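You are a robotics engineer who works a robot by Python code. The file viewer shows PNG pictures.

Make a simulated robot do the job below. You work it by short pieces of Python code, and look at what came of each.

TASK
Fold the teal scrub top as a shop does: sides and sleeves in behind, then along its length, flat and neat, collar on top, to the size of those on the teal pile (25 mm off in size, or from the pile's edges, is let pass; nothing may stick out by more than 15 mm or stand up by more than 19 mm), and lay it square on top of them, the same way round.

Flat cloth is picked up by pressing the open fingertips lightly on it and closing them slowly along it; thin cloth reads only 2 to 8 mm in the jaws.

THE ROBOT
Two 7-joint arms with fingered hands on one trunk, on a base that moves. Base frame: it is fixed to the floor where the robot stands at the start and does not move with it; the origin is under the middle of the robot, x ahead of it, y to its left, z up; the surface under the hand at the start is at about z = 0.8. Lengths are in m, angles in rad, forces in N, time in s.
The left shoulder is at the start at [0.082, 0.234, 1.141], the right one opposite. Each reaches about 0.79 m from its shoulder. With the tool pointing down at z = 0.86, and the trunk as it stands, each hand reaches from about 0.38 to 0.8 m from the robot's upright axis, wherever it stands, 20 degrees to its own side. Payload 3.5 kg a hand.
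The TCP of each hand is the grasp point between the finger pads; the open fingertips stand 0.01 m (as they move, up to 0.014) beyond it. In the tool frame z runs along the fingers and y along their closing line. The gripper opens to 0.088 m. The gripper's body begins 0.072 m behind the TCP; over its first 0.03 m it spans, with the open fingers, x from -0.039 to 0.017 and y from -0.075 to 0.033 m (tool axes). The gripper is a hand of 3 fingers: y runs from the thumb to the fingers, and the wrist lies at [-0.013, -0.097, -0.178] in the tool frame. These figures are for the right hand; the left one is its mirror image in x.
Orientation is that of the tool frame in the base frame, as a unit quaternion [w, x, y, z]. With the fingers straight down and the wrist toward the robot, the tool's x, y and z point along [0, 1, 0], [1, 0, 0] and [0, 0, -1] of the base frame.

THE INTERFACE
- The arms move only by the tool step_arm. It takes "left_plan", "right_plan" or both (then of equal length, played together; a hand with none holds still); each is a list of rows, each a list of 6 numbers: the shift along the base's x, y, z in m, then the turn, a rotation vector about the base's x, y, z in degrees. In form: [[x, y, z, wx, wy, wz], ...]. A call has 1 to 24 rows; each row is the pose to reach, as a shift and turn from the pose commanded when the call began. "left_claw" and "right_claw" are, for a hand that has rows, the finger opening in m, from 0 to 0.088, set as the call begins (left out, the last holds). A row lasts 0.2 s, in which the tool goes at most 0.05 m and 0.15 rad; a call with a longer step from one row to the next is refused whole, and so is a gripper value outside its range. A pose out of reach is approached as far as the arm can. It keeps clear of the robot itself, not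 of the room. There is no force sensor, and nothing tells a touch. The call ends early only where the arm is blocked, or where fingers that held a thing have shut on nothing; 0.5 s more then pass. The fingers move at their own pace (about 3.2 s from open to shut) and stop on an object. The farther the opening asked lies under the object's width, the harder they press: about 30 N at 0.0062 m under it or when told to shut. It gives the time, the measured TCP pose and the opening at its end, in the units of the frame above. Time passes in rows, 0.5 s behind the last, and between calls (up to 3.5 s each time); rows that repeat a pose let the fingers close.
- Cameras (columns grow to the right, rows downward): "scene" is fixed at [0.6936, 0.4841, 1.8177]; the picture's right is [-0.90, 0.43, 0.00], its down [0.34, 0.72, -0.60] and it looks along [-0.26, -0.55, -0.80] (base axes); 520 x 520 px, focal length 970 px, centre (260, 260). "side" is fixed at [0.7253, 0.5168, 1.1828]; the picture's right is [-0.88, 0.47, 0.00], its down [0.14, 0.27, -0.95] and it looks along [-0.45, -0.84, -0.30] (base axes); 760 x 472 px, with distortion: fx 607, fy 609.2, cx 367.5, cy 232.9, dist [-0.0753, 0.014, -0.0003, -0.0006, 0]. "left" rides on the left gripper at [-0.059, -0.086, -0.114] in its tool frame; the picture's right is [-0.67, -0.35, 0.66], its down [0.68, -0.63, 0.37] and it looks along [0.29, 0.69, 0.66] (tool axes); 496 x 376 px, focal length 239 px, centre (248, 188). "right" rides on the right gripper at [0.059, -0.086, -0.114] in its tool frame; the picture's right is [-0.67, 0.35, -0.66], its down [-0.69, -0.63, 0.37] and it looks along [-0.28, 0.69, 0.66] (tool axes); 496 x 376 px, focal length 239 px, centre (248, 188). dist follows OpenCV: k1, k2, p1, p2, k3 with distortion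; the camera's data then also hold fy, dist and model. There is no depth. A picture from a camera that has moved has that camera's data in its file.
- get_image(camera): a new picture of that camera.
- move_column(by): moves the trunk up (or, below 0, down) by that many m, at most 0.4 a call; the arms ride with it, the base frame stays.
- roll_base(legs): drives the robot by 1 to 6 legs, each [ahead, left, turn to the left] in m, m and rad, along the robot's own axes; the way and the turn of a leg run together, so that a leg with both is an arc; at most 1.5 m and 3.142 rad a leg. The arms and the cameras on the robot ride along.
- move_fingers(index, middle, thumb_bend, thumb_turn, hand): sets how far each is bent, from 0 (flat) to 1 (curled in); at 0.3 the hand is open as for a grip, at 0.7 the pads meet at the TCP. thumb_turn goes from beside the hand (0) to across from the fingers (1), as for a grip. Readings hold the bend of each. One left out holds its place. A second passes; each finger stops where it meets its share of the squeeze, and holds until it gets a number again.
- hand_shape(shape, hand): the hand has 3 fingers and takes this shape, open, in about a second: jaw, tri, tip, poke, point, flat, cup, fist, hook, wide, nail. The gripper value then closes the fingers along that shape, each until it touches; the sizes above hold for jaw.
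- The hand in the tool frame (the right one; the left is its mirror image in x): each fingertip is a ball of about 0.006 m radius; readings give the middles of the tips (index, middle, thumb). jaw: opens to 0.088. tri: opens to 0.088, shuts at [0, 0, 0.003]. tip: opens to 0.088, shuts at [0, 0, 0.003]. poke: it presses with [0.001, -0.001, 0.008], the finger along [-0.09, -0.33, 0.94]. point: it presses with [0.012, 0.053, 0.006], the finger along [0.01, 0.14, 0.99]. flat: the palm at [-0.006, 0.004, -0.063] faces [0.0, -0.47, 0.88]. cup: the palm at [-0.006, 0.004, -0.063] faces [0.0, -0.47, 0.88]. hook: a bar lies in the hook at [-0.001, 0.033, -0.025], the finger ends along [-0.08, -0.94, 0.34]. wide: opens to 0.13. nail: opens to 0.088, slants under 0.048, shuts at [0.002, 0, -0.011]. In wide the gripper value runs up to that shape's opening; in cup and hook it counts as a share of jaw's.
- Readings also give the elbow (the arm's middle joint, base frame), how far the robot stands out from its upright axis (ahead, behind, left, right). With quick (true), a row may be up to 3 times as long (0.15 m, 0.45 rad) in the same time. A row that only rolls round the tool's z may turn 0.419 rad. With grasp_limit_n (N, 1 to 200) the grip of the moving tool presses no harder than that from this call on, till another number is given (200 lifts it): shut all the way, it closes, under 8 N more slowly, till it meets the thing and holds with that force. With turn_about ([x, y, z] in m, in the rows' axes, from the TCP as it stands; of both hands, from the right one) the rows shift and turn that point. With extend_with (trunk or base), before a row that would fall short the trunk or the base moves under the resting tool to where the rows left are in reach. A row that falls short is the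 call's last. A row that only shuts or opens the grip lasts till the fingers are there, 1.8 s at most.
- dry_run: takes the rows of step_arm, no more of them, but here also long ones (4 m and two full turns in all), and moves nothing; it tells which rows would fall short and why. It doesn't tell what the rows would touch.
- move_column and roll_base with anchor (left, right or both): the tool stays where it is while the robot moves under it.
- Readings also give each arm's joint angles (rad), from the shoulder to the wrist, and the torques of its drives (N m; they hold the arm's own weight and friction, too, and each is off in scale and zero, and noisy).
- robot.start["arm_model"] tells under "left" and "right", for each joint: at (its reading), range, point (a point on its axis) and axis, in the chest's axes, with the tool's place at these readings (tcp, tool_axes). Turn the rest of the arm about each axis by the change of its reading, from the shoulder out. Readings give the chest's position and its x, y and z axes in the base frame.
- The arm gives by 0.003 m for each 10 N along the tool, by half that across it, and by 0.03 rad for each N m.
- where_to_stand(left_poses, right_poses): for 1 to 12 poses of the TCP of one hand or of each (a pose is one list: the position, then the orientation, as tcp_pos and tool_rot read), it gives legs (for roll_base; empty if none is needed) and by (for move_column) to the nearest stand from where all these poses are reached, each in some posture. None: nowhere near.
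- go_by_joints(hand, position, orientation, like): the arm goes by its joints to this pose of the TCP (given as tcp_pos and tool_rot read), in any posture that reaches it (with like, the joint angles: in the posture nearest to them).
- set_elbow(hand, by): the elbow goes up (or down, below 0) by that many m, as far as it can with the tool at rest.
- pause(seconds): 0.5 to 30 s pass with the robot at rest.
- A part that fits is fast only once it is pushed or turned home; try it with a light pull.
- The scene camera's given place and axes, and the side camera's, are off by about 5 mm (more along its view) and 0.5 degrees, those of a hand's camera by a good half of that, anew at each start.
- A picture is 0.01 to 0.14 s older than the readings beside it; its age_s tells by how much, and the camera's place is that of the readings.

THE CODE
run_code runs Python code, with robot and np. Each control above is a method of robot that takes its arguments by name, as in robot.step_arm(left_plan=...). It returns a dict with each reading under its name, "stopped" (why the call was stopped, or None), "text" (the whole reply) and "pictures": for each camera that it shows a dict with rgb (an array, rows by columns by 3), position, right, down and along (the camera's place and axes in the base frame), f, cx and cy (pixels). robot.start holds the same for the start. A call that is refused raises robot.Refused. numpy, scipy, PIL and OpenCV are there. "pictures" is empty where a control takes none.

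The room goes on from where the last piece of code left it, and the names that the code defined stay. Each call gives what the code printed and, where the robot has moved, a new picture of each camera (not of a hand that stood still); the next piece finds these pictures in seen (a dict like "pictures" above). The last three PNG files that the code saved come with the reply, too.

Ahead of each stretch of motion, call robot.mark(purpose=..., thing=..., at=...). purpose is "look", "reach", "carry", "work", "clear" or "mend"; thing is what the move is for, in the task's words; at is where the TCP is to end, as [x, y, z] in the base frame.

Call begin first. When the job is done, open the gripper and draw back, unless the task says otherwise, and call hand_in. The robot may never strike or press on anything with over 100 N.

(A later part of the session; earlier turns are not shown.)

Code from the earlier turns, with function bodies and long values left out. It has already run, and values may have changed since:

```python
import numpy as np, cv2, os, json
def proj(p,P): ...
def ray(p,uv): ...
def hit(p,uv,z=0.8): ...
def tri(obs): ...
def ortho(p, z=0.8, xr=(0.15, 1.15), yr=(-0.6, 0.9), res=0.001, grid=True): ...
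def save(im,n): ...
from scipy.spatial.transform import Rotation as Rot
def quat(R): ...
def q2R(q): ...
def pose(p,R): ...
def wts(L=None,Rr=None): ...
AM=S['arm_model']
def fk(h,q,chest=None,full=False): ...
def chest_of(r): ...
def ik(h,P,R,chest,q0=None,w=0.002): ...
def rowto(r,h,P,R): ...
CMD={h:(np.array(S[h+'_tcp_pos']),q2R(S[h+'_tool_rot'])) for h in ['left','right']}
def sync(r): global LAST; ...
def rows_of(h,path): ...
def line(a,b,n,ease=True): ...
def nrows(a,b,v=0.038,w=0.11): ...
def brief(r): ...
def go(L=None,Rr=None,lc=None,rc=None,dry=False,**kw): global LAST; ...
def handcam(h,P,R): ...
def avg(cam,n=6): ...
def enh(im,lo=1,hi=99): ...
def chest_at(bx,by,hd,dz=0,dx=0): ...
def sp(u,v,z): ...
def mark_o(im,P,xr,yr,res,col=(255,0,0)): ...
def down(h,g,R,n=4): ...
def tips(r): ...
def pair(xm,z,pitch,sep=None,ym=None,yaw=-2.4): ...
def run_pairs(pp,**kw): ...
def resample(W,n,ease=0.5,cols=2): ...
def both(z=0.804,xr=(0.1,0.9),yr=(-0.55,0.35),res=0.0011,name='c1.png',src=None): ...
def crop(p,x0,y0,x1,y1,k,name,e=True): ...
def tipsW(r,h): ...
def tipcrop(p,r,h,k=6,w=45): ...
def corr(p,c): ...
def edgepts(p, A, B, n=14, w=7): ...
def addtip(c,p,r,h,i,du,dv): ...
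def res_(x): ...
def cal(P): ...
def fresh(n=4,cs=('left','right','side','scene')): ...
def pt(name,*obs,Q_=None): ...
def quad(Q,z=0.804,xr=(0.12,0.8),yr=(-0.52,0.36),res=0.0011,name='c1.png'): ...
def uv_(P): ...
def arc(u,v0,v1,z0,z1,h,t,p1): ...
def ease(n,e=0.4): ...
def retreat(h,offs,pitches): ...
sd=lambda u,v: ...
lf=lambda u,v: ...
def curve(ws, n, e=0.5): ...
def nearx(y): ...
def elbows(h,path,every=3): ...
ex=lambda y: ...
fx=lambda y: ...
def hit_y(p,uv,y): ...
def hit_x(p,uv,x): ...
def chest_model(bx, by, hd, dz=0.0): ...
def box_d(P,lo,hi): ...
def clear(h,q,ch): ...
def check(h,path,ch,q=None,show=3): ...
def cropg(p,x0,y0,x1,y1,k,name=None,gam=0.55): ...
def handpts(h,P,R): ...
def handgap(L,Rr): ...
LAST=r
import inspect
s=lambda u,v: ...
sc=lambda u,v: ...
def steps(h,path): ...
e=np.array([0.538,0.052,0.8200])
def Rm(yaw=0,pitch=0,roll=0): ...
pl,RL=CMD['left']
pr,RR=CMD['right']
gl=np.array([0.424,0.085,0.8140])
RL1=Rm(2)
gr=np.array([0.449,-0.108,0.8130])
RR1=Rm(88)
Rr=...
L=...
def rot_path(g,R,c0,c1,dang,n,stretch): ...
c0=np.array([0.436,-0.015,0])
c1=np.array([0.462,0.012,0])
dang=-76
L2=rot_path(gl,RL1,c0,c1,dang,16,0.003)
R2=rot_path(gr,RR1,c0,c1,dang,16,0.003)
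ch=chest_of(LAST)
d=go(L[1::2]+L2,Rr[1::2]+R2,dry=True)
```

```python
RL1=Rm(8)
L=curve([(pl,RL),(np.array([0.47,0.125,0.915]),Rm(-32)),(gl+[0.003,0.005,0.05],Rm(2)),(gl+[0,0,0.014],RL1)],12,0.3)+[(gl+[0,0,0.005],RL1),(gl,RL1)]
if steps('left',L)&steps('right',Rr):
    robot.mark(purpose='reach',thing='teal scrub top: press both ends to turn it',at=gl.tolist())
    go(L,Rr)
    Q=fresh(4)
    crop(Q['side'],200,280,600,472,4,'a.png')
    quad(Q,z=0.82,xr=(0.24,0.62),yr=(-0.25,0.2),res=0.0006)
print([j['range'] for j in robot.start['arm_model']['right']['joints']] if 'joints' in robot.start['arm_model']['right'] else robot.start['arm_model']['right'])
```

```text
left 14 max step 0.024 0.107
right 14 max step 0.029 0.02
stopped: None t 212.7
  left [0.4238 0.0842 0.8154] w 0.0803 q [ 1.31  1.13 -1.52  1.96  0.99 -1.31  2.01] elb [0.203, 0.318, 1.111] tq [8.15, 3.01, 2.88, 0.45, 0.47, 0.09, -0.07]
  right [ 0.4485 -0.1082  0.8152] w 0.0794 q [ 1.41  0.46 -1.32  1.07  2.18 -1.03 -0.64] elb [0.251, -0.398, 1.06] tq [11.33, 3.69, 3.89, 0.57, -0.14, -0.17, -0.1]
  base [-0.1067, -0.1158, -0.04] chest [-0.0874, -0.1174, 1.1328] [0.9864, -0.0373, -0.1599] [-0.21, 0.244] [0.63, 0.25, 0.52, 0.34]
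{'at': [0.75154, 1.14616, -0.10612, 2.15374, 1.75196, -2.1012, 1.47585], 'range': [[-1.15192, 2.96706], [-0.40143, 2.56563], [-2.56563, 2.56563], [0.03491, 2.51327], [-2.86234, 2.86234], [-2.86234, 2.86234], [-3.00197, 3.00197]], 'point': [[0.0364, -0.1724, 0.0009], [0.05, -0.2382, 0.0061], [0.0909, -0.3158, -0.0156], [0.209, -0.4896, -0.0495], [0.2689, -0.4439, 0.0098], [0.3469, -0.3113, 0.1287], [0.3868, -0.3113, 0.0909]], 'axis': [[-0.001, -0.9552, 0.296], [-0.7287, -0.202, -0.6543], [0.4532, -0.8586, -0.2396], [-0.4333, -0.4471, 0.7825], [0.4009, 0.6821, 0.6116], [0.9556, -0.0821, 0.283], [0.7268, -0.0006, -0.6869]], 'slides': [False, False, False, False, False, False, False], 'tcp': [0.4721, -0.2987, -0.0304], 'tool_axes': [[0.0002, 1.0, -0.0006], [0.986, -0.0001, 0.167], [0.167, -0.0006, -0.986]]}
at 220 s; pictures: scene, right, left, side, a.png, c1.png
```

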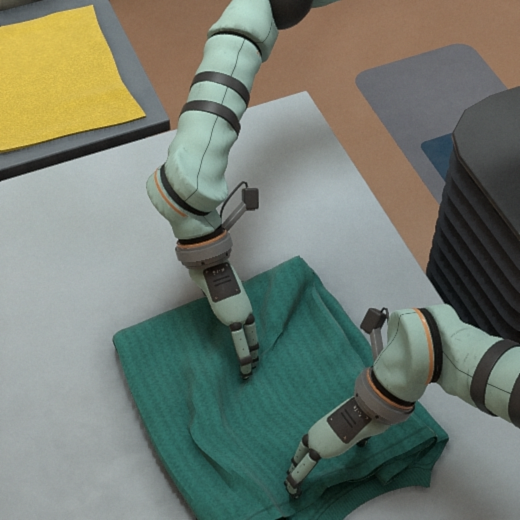

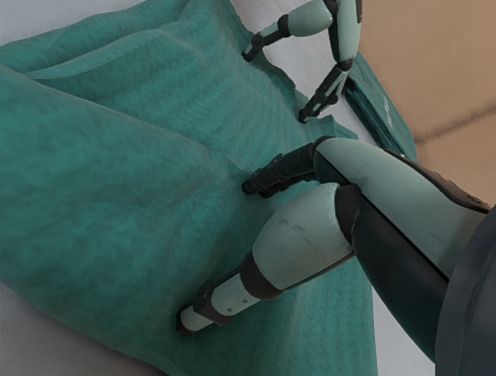

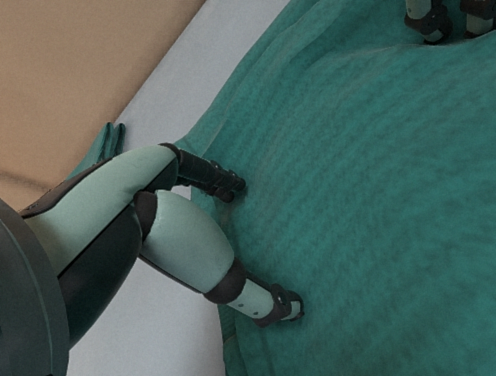

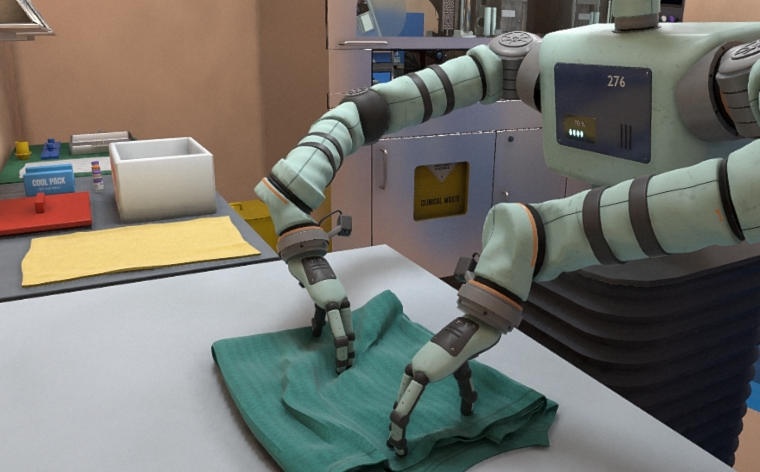

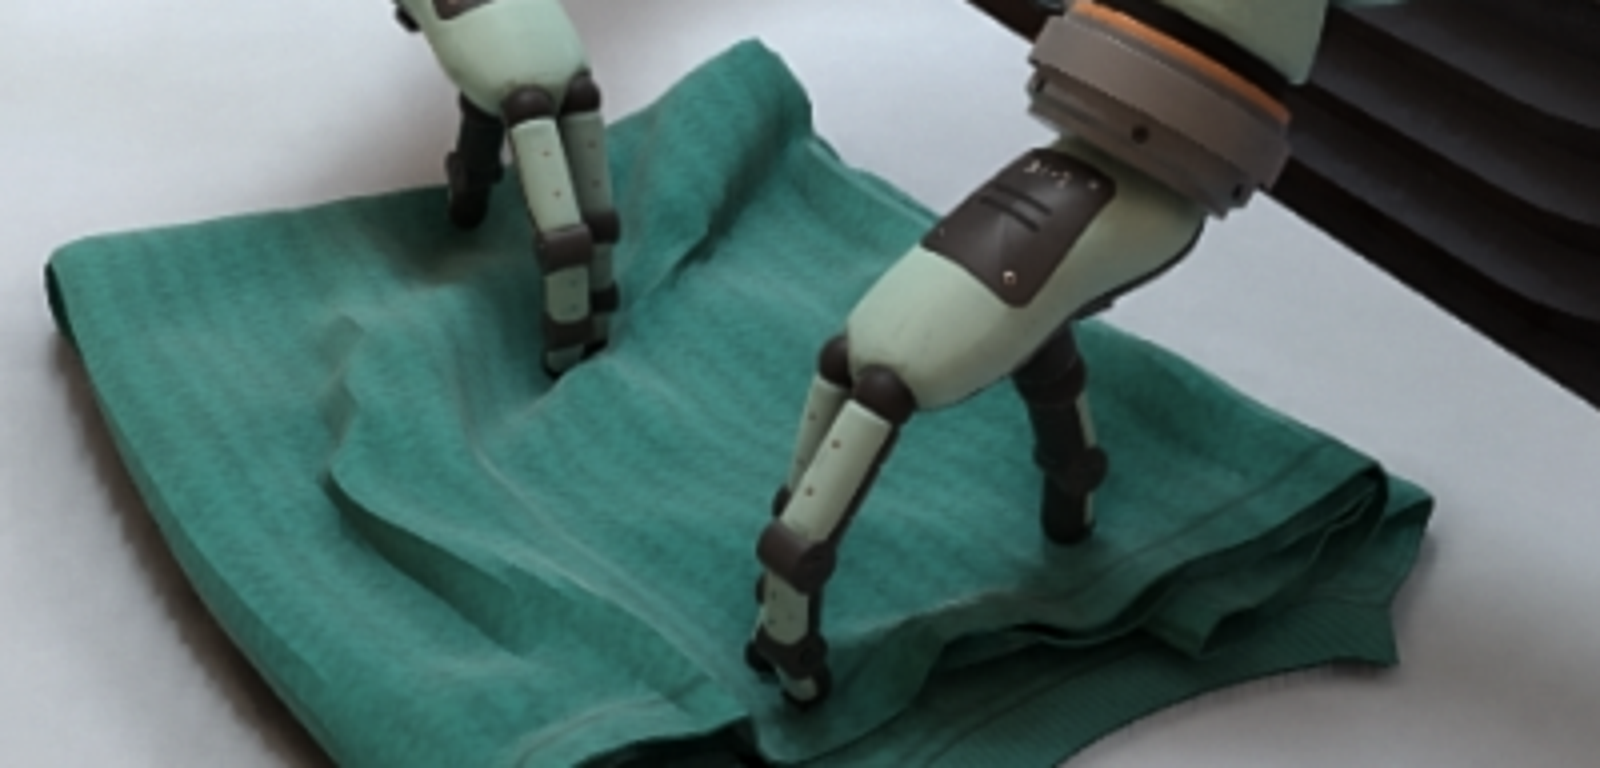

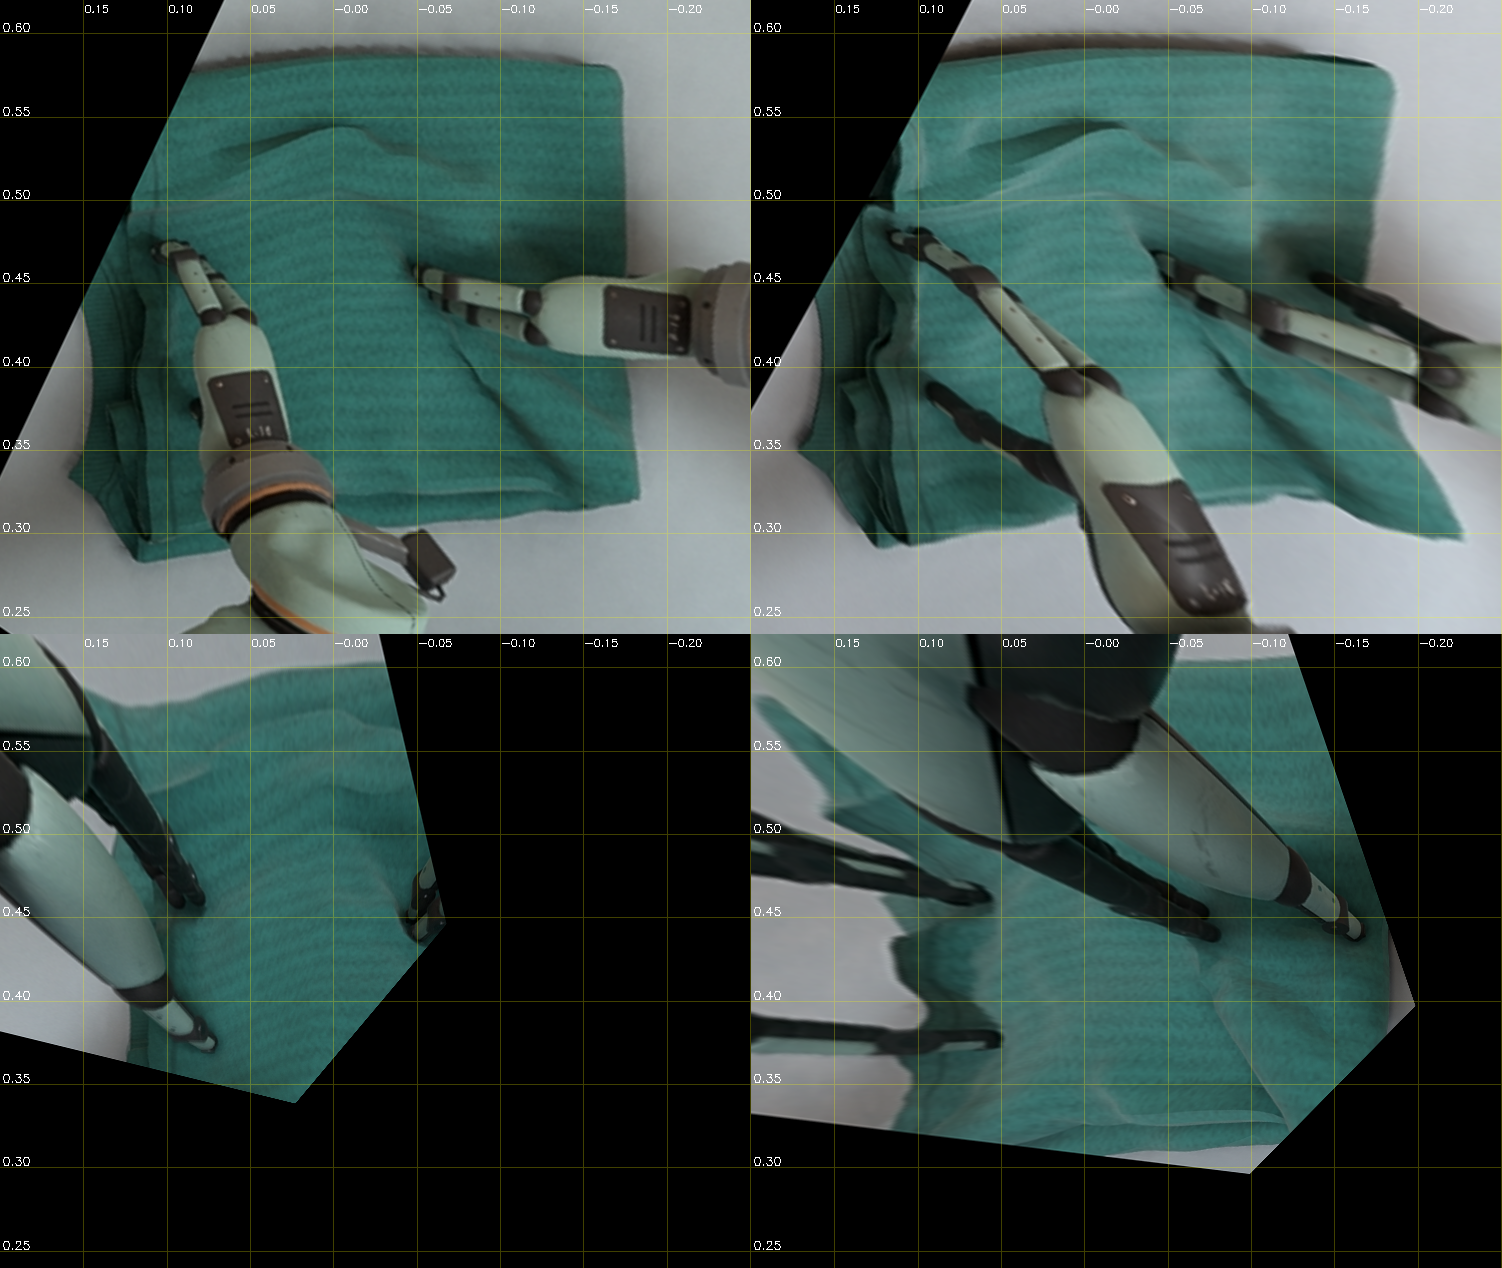

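```python
c1=np.array([0.455,0.004,0]); dang=-76
L2=rot_path(gl,RL1,c0,c1,dang,18,0.003); R2=rot_path(gr,RR1,c0,c1,dang,18,0.003)
ch=chest_of(LAST); check('left',L2,ch,show=0); check('right',R2,ch,show=0)
d=go(L2,R2,dry=True)
if steps('left',L2)&steps('right',R2) and 'every row' in d['text']:
    robot.mark(purpose='work',thing='teal scrub top: turn it on the table, fold toward me',at=R2[-1][0].tolist())
    go(L2,R2)
    Q=fresh(4)
    crop(Q['side'],170,280,570,472,4,'a.png')
    quad(Q,z=0.82,xr=(0.22,0.7),yr=(-0.25,0.25),res=0.0007)
```

```text
left worst clear (cab,tab,wall,body) [0.13 0.06 0.4  0.1 ] maxerr 0.0
right worst clear (cab,tab,wall,body) [0.43 0.06 0.78 0.06] maxerr 0.0
every row is in reach
left fingertips at the last pose, as now bent (base frame): [[0.565, -0.006, 0.811], [0.578, 0.0, 0.811], [0.534, 0.083, 0.813]]
right fingertips at the last pose, as now bent (base frame): [[0.404, -0.019, 0.809], [0.416, -0.031, 0.81], [0.316, -0.043, 0.812]]
left 18 max step 0.01 0.092
right 18 max step 0.009 0.092
stopped: None t 226.7
  left [0.5517 0.041  0.8154] w 0.0759 q [ 1.33  0.7  -1.22  0.78  2.33 -1.1  -0.76] elb [0.257, 0.211, 1.065] tq [11.47, 3.41, 2.08, 0.43, 0.0, 0.04, -0.05]
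  right [ 0.3648 -0.0323  0.8156] w 0.084 q [ 1.56  0.3  -1.58  1.63  1.11 -1.48  2.08] elb [0.259, -0.339, 1.084] tq [9.82, 1.19, 4.47, 1.17, 0.55, 0.42, -0.1]
  base [-0.1067, -0.1157, -0.04] chest [-0.0875, -0.1169, 1.1325] [0.9864, -0.0372, -0.1602] [-0.21, 0.244] [0.7, 0.25, 0.4, 0.3]
at 234 s; pictures: scene, right, left, side, a.png, c1.png
```

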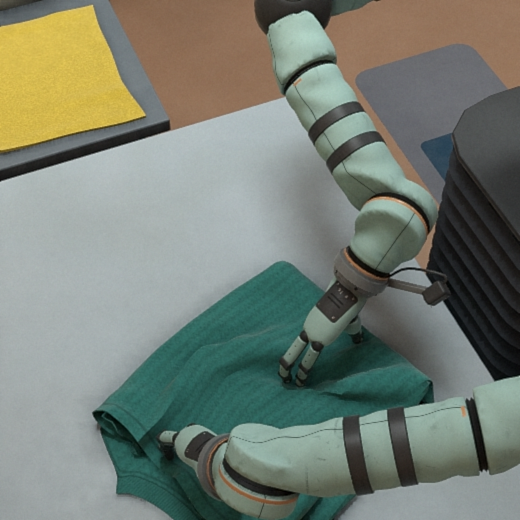

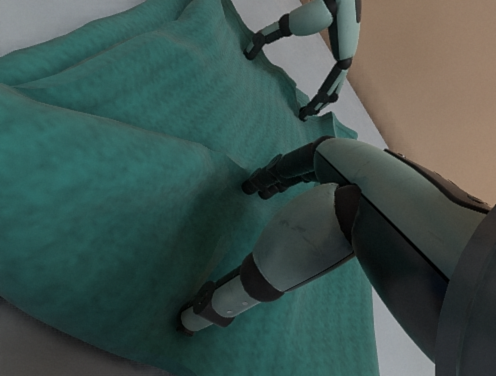

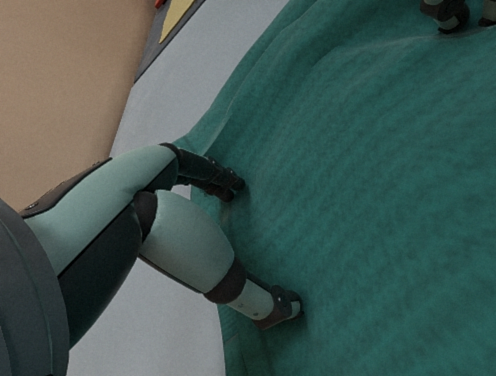

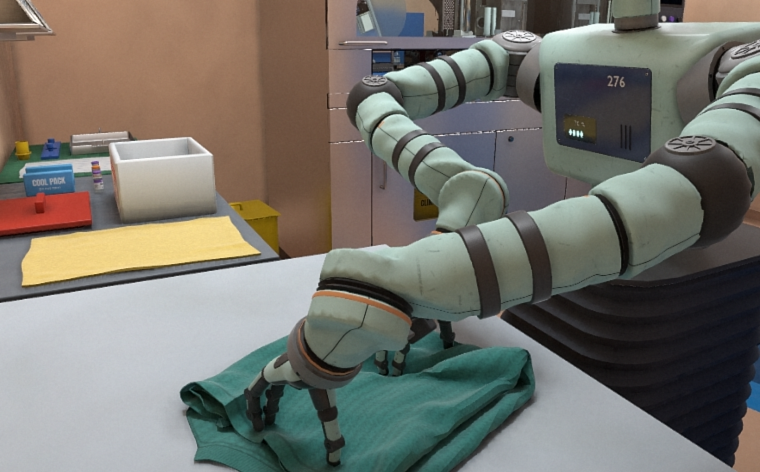

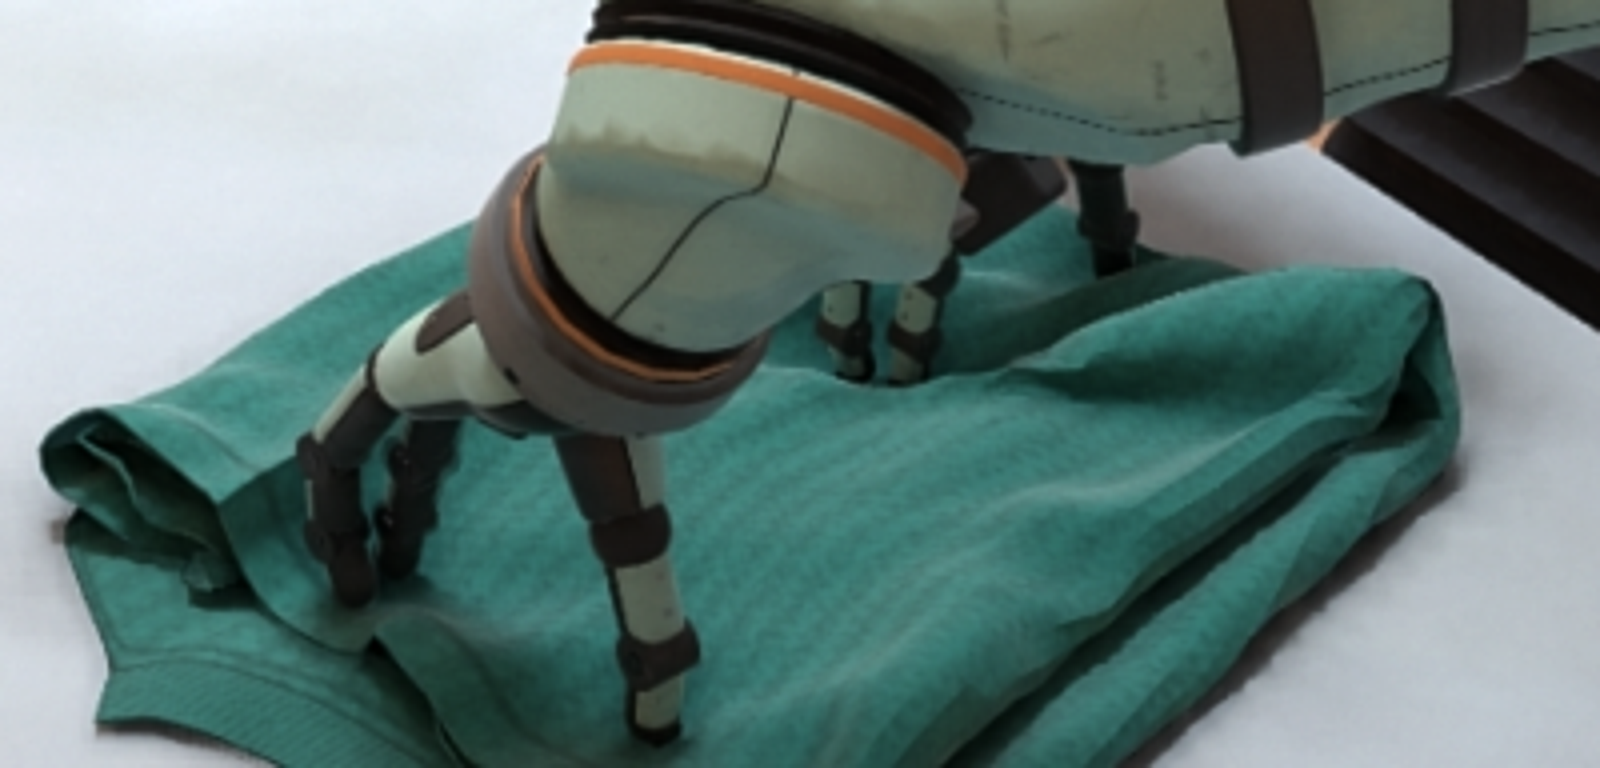

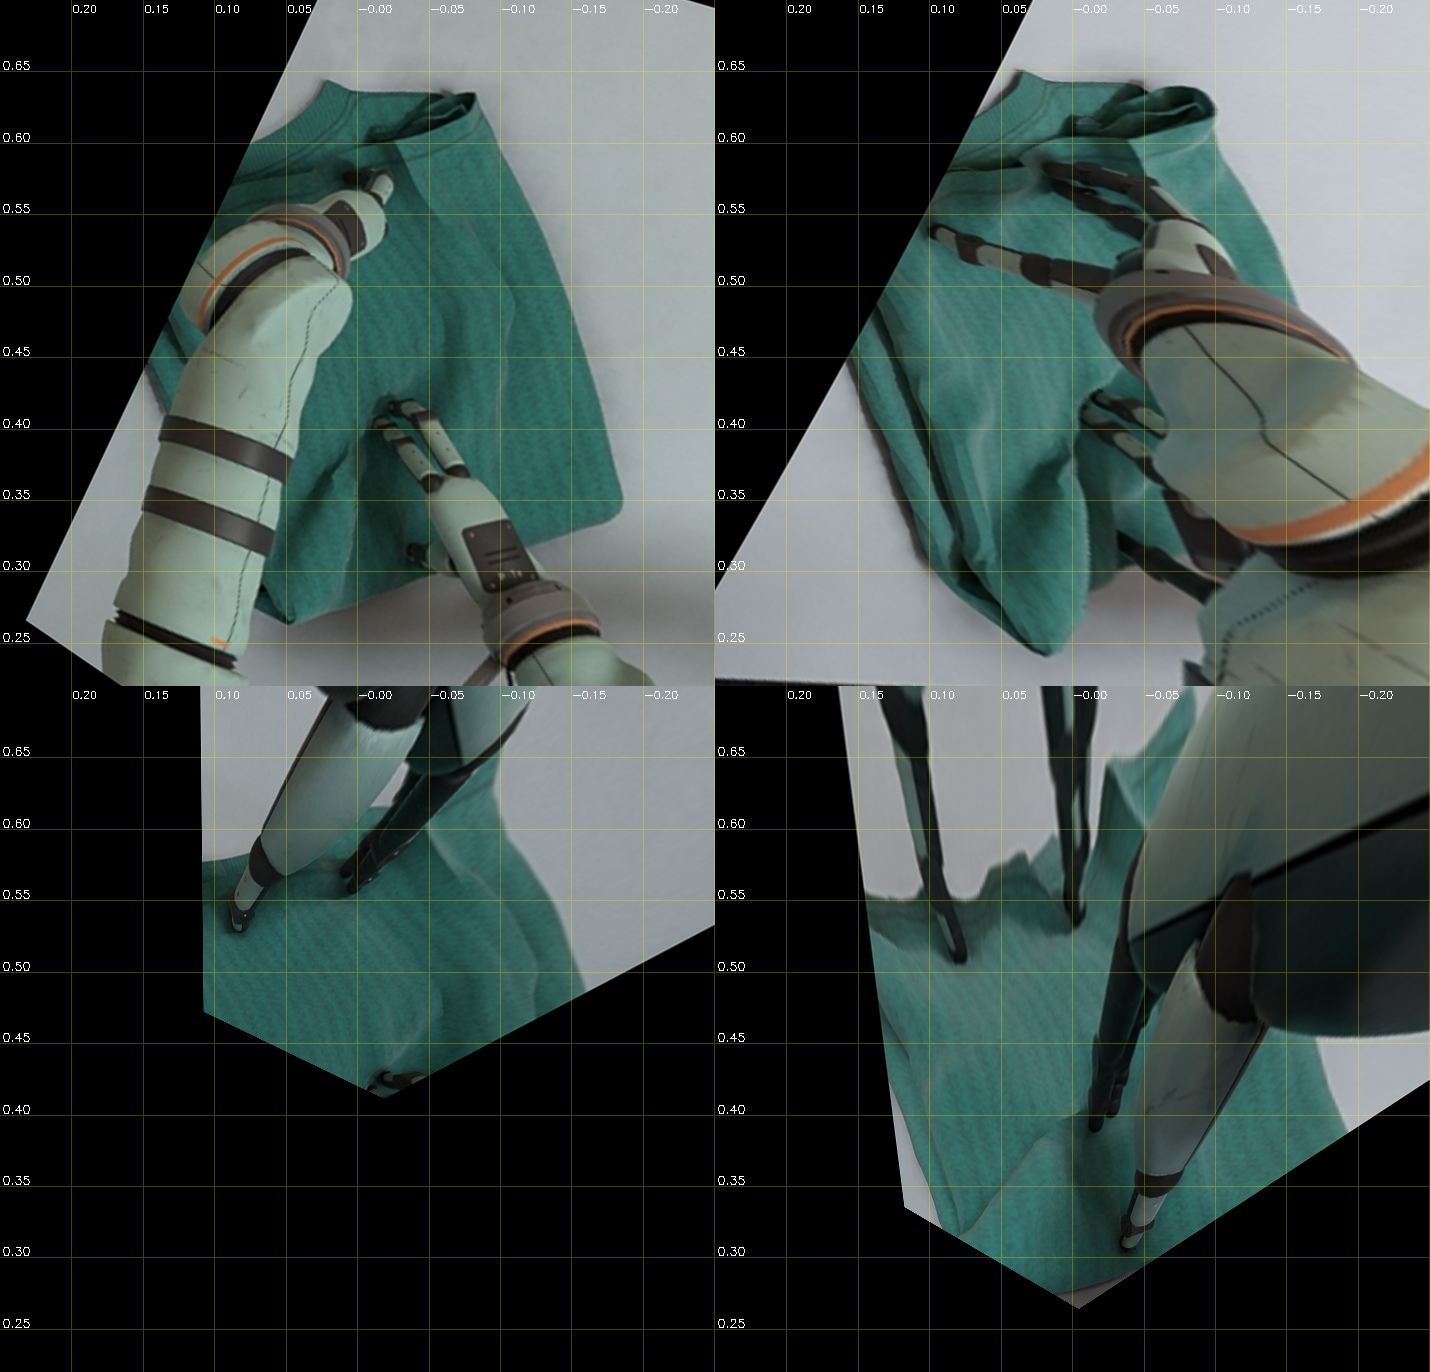

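```python
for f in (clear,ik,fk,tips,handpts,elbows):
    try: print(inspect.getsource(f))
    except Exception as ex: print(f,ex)
print(LAST['text'])
cropg(Q['scene'],330,20,520,260,5,'a.png')
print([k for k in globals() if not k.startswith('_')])
```

```text
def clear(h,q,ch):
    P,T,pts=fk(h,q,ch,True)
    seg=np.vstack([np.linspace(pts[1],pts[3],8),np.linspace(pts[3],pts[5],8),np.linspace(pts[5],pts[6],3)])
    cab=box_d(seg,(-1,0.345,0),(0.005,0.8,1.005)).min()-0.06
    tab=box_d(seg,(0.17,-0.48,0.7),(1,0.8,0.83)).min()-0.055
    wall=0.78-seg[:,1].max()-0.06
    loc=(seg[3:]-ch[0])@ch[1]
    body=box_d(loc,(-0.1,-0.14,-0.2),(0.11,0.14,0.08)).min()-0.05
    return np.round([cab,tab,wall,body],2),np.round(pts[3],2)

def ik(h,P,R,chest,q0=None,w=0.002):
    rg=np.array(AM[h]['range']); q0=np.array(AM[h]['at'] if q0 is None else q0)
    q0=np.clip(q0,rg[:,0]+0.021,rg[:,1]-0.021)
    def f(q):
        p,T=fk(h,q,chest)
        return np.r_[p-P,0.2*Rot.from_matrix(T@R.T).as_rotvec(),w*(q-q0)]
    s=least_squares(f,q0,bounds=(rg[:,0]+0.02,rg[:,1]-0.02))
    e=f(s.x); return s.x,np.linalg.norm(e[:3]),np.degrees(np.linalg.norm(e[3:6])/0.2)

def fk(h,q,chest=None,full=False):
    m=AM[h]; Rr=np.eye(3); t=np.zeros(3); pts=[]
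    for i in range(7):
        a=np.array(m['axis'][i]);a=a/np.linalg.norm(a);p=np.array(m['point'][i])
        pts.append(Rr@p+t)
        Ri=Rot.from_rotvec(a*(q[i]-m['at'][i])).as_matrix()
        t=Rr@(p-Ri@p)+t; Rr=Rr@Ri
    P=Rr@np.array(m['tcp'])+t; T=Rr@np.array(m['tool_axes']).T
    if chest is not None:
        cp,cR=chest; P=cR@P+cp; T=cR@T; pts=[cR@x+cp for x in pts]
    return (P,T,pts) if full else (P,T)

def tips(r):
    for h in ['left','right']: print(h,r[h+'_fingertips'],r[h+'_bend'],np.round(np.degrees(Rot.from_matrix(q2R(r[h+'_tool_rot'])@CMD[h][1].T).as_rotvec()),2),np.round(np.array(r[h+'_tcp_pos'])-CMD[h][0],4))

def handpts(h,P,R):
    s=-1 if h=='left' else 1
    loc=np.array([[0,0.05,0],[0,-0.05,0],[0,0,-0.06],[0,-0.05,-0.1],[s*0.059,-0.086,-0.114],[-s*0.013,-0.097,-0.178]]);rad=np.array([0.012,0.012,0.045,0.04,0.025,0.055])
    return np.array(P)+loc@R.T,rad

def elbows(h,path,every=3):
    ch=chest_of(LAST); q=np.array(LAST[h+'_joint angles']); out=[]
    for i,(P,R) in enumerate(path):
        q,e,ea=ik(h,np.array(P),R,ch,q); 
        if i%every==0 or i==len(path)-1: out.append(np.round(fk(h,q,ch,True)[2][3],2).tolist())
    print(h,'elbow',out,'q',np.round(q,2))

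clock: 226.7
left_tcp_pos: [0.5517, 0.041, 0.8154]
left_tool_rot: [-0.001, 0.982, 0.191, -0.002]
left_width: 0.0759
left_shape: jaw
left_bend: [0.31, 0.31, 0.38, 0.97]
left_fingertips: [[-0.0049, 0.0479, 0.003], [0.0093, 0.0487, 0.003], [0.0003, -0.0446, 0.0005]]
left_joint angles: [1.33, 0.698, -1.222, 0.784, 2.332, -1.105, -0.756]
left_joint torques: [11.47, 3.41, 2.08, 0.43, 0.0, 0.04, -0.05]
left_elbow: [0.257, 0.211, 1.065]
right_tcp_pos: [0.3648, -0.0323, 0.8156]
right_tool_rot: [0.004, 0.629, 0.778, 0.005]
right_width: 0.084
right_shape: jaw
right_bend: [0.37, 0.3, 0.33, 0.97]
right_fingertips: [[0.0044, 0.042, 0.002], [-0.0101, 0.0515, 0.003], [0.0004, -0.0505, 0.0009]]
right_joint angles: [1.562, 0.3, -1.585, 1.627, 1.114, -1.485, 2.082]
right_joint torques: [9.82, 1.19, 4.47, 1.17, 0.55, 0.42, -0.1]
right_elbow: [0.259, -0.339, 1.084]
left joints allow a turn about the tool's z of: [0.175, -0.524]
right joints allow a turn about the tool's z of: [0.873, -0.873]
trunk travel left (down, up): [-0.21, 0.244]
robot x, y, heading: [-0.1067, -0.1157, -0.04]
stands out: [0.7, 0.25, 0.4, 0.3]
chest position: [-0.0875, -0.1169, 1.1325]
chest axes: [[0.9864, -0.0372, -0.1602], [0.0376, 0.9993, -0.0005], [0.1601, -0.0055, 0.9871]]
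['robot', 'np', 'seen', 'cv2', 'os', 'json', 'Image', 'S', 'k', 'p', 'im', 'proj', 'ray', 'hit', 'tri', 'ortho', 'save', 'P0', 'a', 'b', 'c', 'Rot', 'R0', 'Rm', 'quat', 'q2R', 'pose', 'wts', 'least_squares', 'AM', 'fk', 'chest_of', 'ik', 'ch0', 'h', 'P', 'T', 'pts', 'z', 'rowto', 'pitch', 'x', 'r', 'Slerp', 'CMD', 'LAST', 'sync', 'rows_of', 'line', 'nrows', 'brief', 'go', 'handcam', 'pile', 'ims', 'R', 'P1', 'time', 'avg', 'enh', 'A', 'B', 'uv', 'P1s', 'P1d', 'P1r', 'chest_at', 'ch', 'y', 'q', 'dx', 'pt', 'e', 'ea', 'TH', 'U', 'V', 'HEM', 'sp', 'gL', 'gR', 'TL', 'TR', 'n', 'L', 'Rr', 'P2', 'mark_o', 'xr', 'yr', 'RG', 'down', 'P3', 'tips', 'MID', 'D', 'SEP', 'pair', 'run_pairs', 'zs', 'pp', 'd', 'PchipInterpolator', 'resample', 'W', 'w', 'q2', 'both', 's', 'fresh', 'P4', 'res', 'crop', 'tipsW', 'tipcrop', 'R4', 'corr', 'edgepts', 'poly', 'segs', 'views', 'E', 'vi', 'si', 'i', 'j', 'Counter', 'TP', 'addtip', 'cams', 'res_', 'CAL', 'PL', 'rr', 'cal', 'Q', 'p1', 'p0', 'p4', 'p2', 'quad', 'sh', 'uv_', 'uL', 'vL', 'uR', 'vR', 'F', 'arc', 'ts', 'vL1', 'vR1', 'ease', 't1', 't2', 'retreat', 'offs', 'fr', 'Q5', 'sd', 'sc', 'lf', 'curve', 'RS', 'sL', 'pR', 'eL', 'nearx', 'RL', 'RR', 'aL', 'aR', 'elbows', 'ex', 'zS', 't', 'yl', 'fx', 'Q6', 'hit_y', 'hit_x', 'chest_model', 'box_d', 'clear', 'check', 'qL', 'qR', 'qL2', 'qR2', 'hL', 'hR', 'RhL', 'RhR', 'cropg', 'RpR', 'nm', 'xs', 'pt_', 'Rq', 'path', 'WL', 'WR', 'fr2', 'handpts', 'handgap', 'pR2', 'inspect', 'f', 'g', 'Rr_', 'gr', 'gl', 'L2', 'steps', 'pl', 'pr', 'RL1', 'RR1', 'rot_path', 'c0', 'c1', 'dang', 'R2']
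at 234 s; pictures: a.png
```

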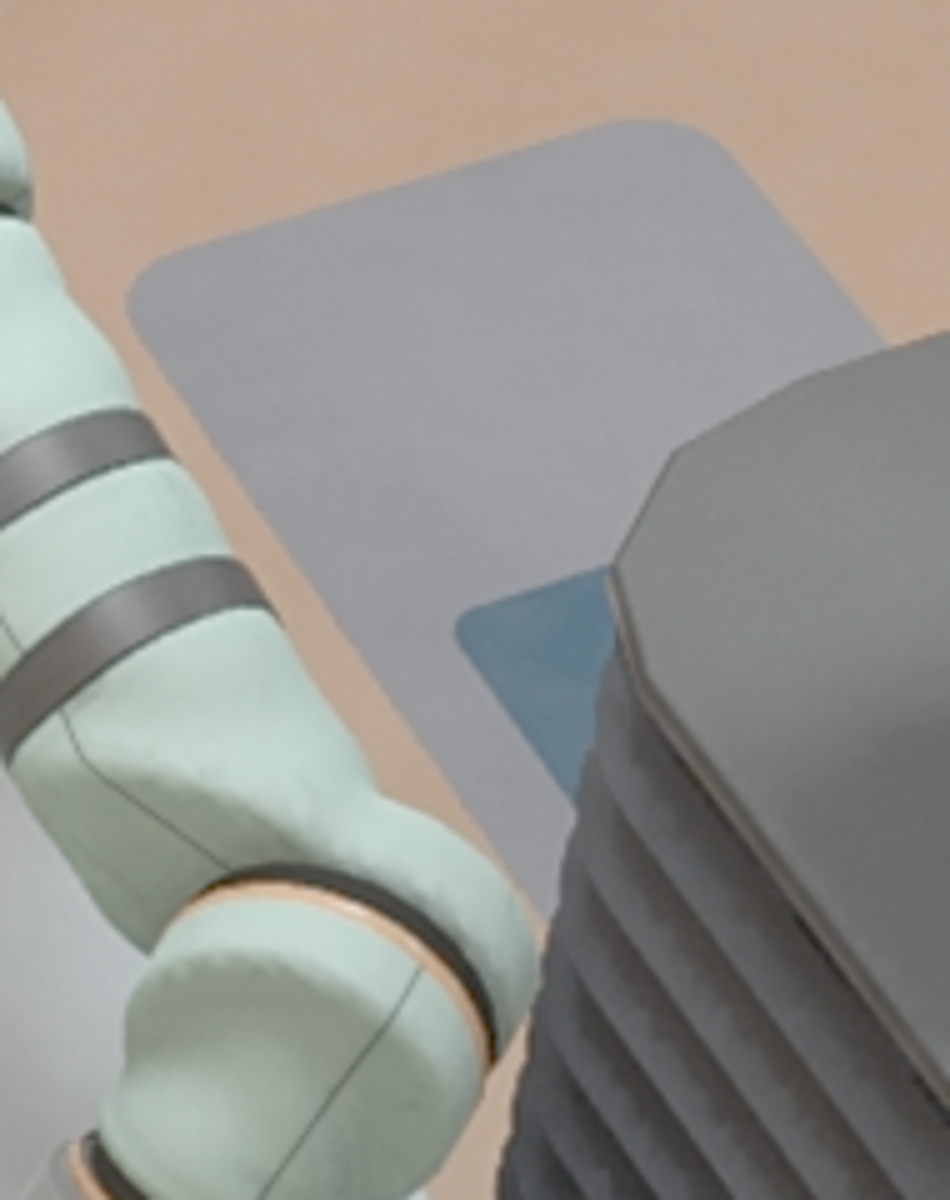

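```python
ims=[]
def addim(nm,p):
    im=(255*(p['rgb']/255.)**0.6).astype(np.uint8); im=cv2.resize(im,(400,303)).copy(); cv2.putText(im,nm,(5,20),0,0.7,(255,255,0),2); ims.append(im)
for nm,v in list(globals().items()):
    if isinstance(v,dict):
        if 'rgb' in v: addim(nm,v)
        else:
            vv=v.get('pictures',v) if isinstance(v.get('pictures',None),dict) else v
            for c in ('left','right'):
                if c in vv and isinstance(vv[c],dict) and 'rgb' in vv[c]: addim(nm+c,vv[c])
for c in ('left','right'): addim('start'+c,robot.start['pictures'][c])
while len(ims)%5: ims.append(np.zeros_like(ims[0]))
save(np.vstack([np.hstack(ims[i:i+5]) for i in range(0,len(ims),5)]),'a.png')
print(robot.start['text'][:1500])
```

```text
clock: 0.0
left_tcp_pos: [0.3828, 0.1316, 1.0692]
left_tool_rot: [-0.001, 0.709, 0.705, 0.002]
left_width: 0.0878
left_shape: jaw
left_bend: [0.3, 0.3, 0.3, 0.97]
left_fingertips: [[-0.0054, 0.0486, 0.0022], [0.009, 0.0501, 0.0029], [-0.0002, -0.0499, 0.0011]]
left_joint angles: [1.714, 1.19, -0.949, 2.487, 2.11, -2.133, 2.381]
left_joint torques: [8.61, 2.09, 4.13, -2.32, -0.15, -0.15, 0.0]
left_elbow: [0.3, 0.43, 1.216]
right_tcp_pos: [0.4862, -0.2998, 1.0169]
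right_tool_rot: [-0.001, 0.707, 0.707, -0.001]
right_width: 0.0876
right_shape: jaw
right_bend: [0.3, 0.3, 0.3, 0.97]
right_fingertips: [[0.0042, 0.0491, 0.0026], [-0.0094, 0.0494, 0.0033], [-0.0007, -0.0499, 0.0013]]
right_joint angles: [0.752, 1.147, -0.106, 2.154, 1.752, -2.101, 1.477]
right_joint torques: [8.04, 8.24, 5.75, 0.57, -0.21, 0.0, -0.05]
right_elbow: [0.22, -0.49, 1.044]
trunk travel left (down, up): [-0.206, 0.248]
robot x, y, heading: [-0.0, 0.0023, -0.002]
stands out: [0.55, 0.23, 0.5, 0.57]
chest position: [0.0226, -0.0006, 1.1282]
chest axes: [[0.9861, 0.0001, -0.166], [0.0, 1.0, 0.0005], [0.166, -0.0005, 0.9861]]
at 234 s; pictures: a.png
```

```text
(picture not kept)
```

```python
def best(h,P,R,ch,q0=None,starts=None):
    # most comfortable posture: maximise clearance
    out=[]
    S_=[np.array(x) for x in ([1.4,1.2,-1.4,1.8,1.3,-1.1,1.4],[1.7,0.5,-1.5,1.3,1.5,-1.3,1.2],[2.0,1.3,-1.3,2.0,1.8,-1.6,1.8],[1.5,0.6,-0.8,1.2,2.0,-1.8,1.0])]
    if q0 is not None: S_=[q0]
    for s_ in S_:
        q,e,ea=ik(h,np.array(P,float),R,ch,s_); c,el=clear(h,q,ch); out.append((e+0.003*ea-0.02*min(c.min(),0.06),e,ea,c,el,q))
    return min(out,key=lambda t:t[0])[1:]
def show(h,P,R,ch,q0=None):
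    e,ea,c,el,q=best(h,P,R,ch,q0); print('  ',h[0],np.round(P,3),'err',round(e,3),round(ea,1),'clr',c,'elb',el,'q',np.round(q,1)); return q
for (bx,by,hd,dz) in [(-0.03,0.05,15,0),(-0.03,0.05,15,-0.08),(-0.01,0.07,5,-0.08)]:
    ch=chest_model(bx,by,np.radians(hd),dz); print(bx,by,hd,dz, 'shoulders',[np.round(fk(h,AM[h]['at'],ch,True)[2][1],2) for h in ('left','right')])
    for (cx,cy,z,phi,pit) in [(0.28,0.42,1.14,10,0),(0.42,0.44,1.0,10,0),(0.585,0.47,0.86,10,20),(0.585,0.475,0.86,0,20)]:
        n_=np.array([-np.sin(np.radians(phi)),np.cos(np.radians(phi)),0])
        show('left',np.array([cx,cy,z])+0.09*n_,Rm(phi,pit),ch); show('right',np.array([cx,cy,z])-0.09*n_,Rm(phi+25,pit),ch)
print('far pull')
for (bx,by,hd,dz) in [(-0.01,0.075,0,-0.15),(-0.01,0.075,0,-0.2),(-0.02,0.05,-10,-0.15),(-0.03,0.02,-20,-0.15),(-0.03,0.02,-20,-0.1)]:
    ch=chest_model(bx,by,np.radians(hd),dz); print(bx,by,hd,dz)
    for pit in (10,20,30): show('left',[0.855,0.472,0.86],Rm(10,pit),ch)
```

```text
-0.03 0.05 15 0 shoulders [array([-0.01,  0.3 ,  1.14]), array([ 0.1 , -0.16,  1.13])]
   l [0.264 0.509 1.14 ] err 0.0 0.0 clr [0.08 0.3  0.15 0.17] elb [-0.1   0.57  1.24] q [ 1.7  2.1 -1.1  2.2  2.2 -1.5  0.9]
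   r [0.296 0.331 1.14 ] err 0.0 0.0 clr [0.31 0.27 0.44 0.02] elb [ 0.3  -0.01  1.33] q [ 2.4  0.3 -1.4  1.5  2.1 -1.6  1.9]
   l [0.404 0.529 1.   ] err 0.0 0.0 clr [0.08 0.25 0.13 0.16] elb [0.03 0.59 1.2 ] q [ 1.5  1.6 -1.3  1.9  1.7 -1.1  0.9]
   r [0.436 0.351 1.   ] err 0.0 0.0 clr [0.34 0.24 0.42 0.04] elb [0.37 0.   1.13] q [ 1.7  0.1 -1.1  1.3  1.4 -1.7  1.6]
   l [0.569 0.559 0.86 ] err 0.0 0.0 clr [0.06 0.08 0.17 0.14] elb [0.15 0.55 1.09] q [ 1.3  1.1 -1.4  1.2  0.9 -0.4  1.1]
   r [0.601 0.381 0.86 ] err 0.003 0.4 clr [0.35 0.08 0.41 0.01] elb [0.3  0.07 1.06] q [ 1.6 -0.2 -1.5  0.2  1.  -0.5  1. ]
   l [0.585 0.565 0.86 ] err 0.0 0.0 clr [0.05 0.08 0.14 0.13] elb [0.16 0.54 1.06] q [ 1.2  1.  -1.1  1.   1.6 -0.4  0. ]
   r [0.585 0.385 0.86 ] err 0.003 0.5 clr [0.33 0.08 0.4  0.  ] elb [0.29 0.08 1.06] q [ 1.7 -0.3 -1.6  0.2  1.  -0.7  1.4]
-0.03 0.05 15 -0.08 shoulders [array([0.01, 0.3 , 1.06]), array([ 0.13, -0.16,  1.04])]
   l [0.264 0.509 1.14 ] err 0.0 0.0 clr [0.01 0.23 0.14 0.17] elb [-0.06  0.58  1.16] q [ 2.2  2.  -1.2  2.   2.5 -1.9  1.1]
   r [0.296 0.331 1.14 ] err 0.0 0.0 clr [0.31 0.19 0.44 0.03] elb [ 0.29 -0.01  1.28] q [ 2.6  0.4 -1.4  1.4  2.3 -1.7  1.8]
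   l [0.404 0.529 1.   ] err 0.0 0.0 clr [0.01 0.22 0.13 0.16] elb [0.03 0.59 1.15] q [ 1.8  1.7 -1.3  1.9  1.9 -1.3  0.9]
   r [0.436 0.351 1.   ] err 0.0 0.0 clr [0.34 0.18 0.42 0.03] elb [ 0.38 -0.    1.17] q [ 2.2  0.3 -1.4  1.3  1.8 -1.5  1.6]
   l [0.569 0.559 0.86 ] err 0.0 0.0 clr [-0.01  0.08  0.14  0.15] elb [0.14 0.58 1.05] q [ 1.4  1.3 -1.3  1.5  1.1 -0.6  1. ]
   r [0.601 0.381 0.86 ] err 0.0 0.0 clr [0.41 0.08 0.41 0.04] elb [0.39 0.02 1.04] q [ 1.8  0.1 -1.5  0.8  1.  -0.9  1.4]
   l [0.585 0.565 0.86 ] err 0.0 0.0 clr [-0.01  0.08  0.14  0.14] elb [0.15 0.57 1.04] q [ 1.4  1.2 -1.2  1.3  1.5 -0.5  0.3]
   r [0.585 0.385 0.86 ] err 0.0 0.0 clr [0.38 0.08 0.39 0.03] elb [0.37 0.04 1.04] q [ 1.9  0.1 -1.5  0.8  1.  -1.1  1.7]
-0.01 0.07 5 -0.08 shoulders [array([0.08, 0.31, 1.06]), array([ 0.11, -0.16,  1.04])]
   l [0.264 0.509 1.14 ] err 0.0 0.0 clr [0.03 0.2  0.13 0.16] elb [-0.03  0.59  1.12] q [ 2.2  2.3 -1.1  2.1  2.7 -2.1  1.3]
   r [0.296 0.331 1.14 ] err 0.0 0.0 clr [0.31 0.2  0.44 0.02] elb [ 0.28 -0.01  1.28] q [ 2.7  0.3 -1.3  1.3  2.3 -1.7  1.8]
   l [0.404 0.529 1.   ] err 0.0 0.0 clr [0.03 0.19 0.13 0.17] elb [0.03 0.59 1.16] q [ 1.7  2.1 -1.2  2.1  2.  -1.2  0.9]
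   r [0.436 0.351 1.   ] err 0.0 0.0 clr [0.34 0.19 0.42 0.01] elb [ 0.36 -0.    1.16] q [ 2.2  0.1 -1.3  1.2  1.8 -1.5  1.6]
   l [0.569 0.559 0.86 ] err 0.0 0.0 clr [0.03 0.08 0.12 0.17] elb [0.15 0.6  1.09] q [ 1.3  1.6 -1.3  1.8  0.8 -0.6  1.4]
   r [0.601 0.381 0.86 ] err 0.0 0.0 clr [0.4  0.08 0.41 0.01] elb [0.36 0.03 1.04] q [ 1.9 -0.1 -1.5  0.7  1.1 -0.8  1.3]
   l [0.585 0.565 0.86 ] err 0.0 0.0 clr [0.03 0.08 0.12 0.16] elb [0.16 0.6  1.09] q [ 1.4  1.6 -1.5  1.6  1.2 -0.3  0.8]
   r [0.585 0.385 0.86 ] err 0.0 0.0 clr [0.37 0.08 0.39 0.  ] elb [0.34 0.05 1.04] q [ 1.9 -0.2 -1.5  0.7  1.1 -1.   1.6]
far pull
-0.01 0.075 0 -0.15
   l [0.855 0.472 0.86 ] err 0.026 5.6 clr [0.06 0.09 0.26 0.09] elb [0.41 0.38 0.99] q [ 1.8  0.7 -1.4  0.2  1.8 -0.8  0.3]
   l [0.855 0.472 0.86 ] err 0.01 1.9 clr [0.06 0.08 0.26 0.09] elb [0.41 0.38 0.99] q [ 1.8  0.7 -1.3  0.2  1.7 -0.6  0.2]
   l [0.855 0.472 0.86 ] err 0.0 0.0 clr [0.06 0.06 0.26 0.11] elb [0.4  0.42 0.97] q [ 1.6  0.8 -1.   0.5  1.2 -0.5  0.5]
-0.01 0.075 0 -0.2
   l [0.855 0.472 0.86 ] err 0.019 4.4 clr [0.07 0.05 0.26 0.09] elb [0.42 0.38 0.97] q [ 1.9  0.8 -1.4  0.2  1.8 -0.9  0.3]
   l [0.855 0.472 0.86 ] err 0.002 0.5 clr [0.07 0.05 0.25 0.09] elb [0.42 0.39 0.96] q [ 1.9  0.8 -1.1  0.2  1.6 -0.8  0.3]
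   l [0.855 0.472 0.86 ] err 0.0 0.0 clr [0.07 0.05 0.26 0.11] elb [0.4  0.46 0.96] q [ 1.8  1.  -1.4  0.7  1.3 -0.6  0.8]
-0.02 0.05 -10 -0.15
   l [0.855 0.472 0.86 ] err 0.017 3.9 clr [0.11 0.09 0.26 0.12] elb [0.43 0.36 1.  ] q [ 1.7  1.  -1.3  0.2  1.9 -0.8  0.2]
   l [0.855 0.472 0.86 ] err 0.001 0.3 clr [0.11 0.08 0.25 0.12] elb [0.43 0.36 0.99] q [ 1.6  1.  -1.   0.2  1.6 -0.7  0.1]
   l [0.855 0.472 0.86 ] err 0.0 0.0 clr [0.1  0.06 0.26 0.14] elb [0.4  0.43 0.96] q [ 1.4  1.1 -0.8  0.7  1.2 -0.6  0.5]
-0.03 0.02 -20 -0.15
   l [0.855 0.472 0.86 ] err 0.018 4.1 clr [0.16 0.09 0.26 0.14] elb [0.44 0.33 0.99] q [ 1.6  1.2 -1.3  0.2  2.1 -0.8  0. ]
   l [0.855 0.472 0.86 ] err 0.003 0.6 clr [0.16 0.08 0.26 0.14] elb [0.44 0.33 0.99] q [ 1.5  1.2 -1.   0.2  1.9 -0.7 -0.1]
   l [0.855 0.472 0.86 ] err 0.0 0.0 clr [0.16 0.06 0.26 0.16] elb [0.4  0.39 0.96] q [ 1.2  1.4 -0.7  0.6  1.5 -0.5  0.2]
-0.03 0.02 -20 -0.1
   l [0.855 0.472 0.86 ] err 0.025 5.3 clr [0.15 0.09 0.27 0.14] elb [0.43 0.33 1.02] q [ 1.4  1.2 -1.3  0.2  2.1 -0.7 -0. ]
   l [0.855 0.472 0.86 ] err 0.011 2.0 clr [0.15 0.08 0.26 0.14] elb [0.43 0.33 1.01] q [ 1.4  1.2 -1.1  0.2  2.  -0.6 -0.2]
   l [0.855 0.472 0.86 ] err 0.0 0.0 clr [0.14 0.06 0.26 0.15] elb [0.41 0.36 0.99] q [ 1.2  1.2 -0.7  0.4  1.7 -0.4 -0.1]
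at 234 s; pictures: none, as the robot has not moved
```

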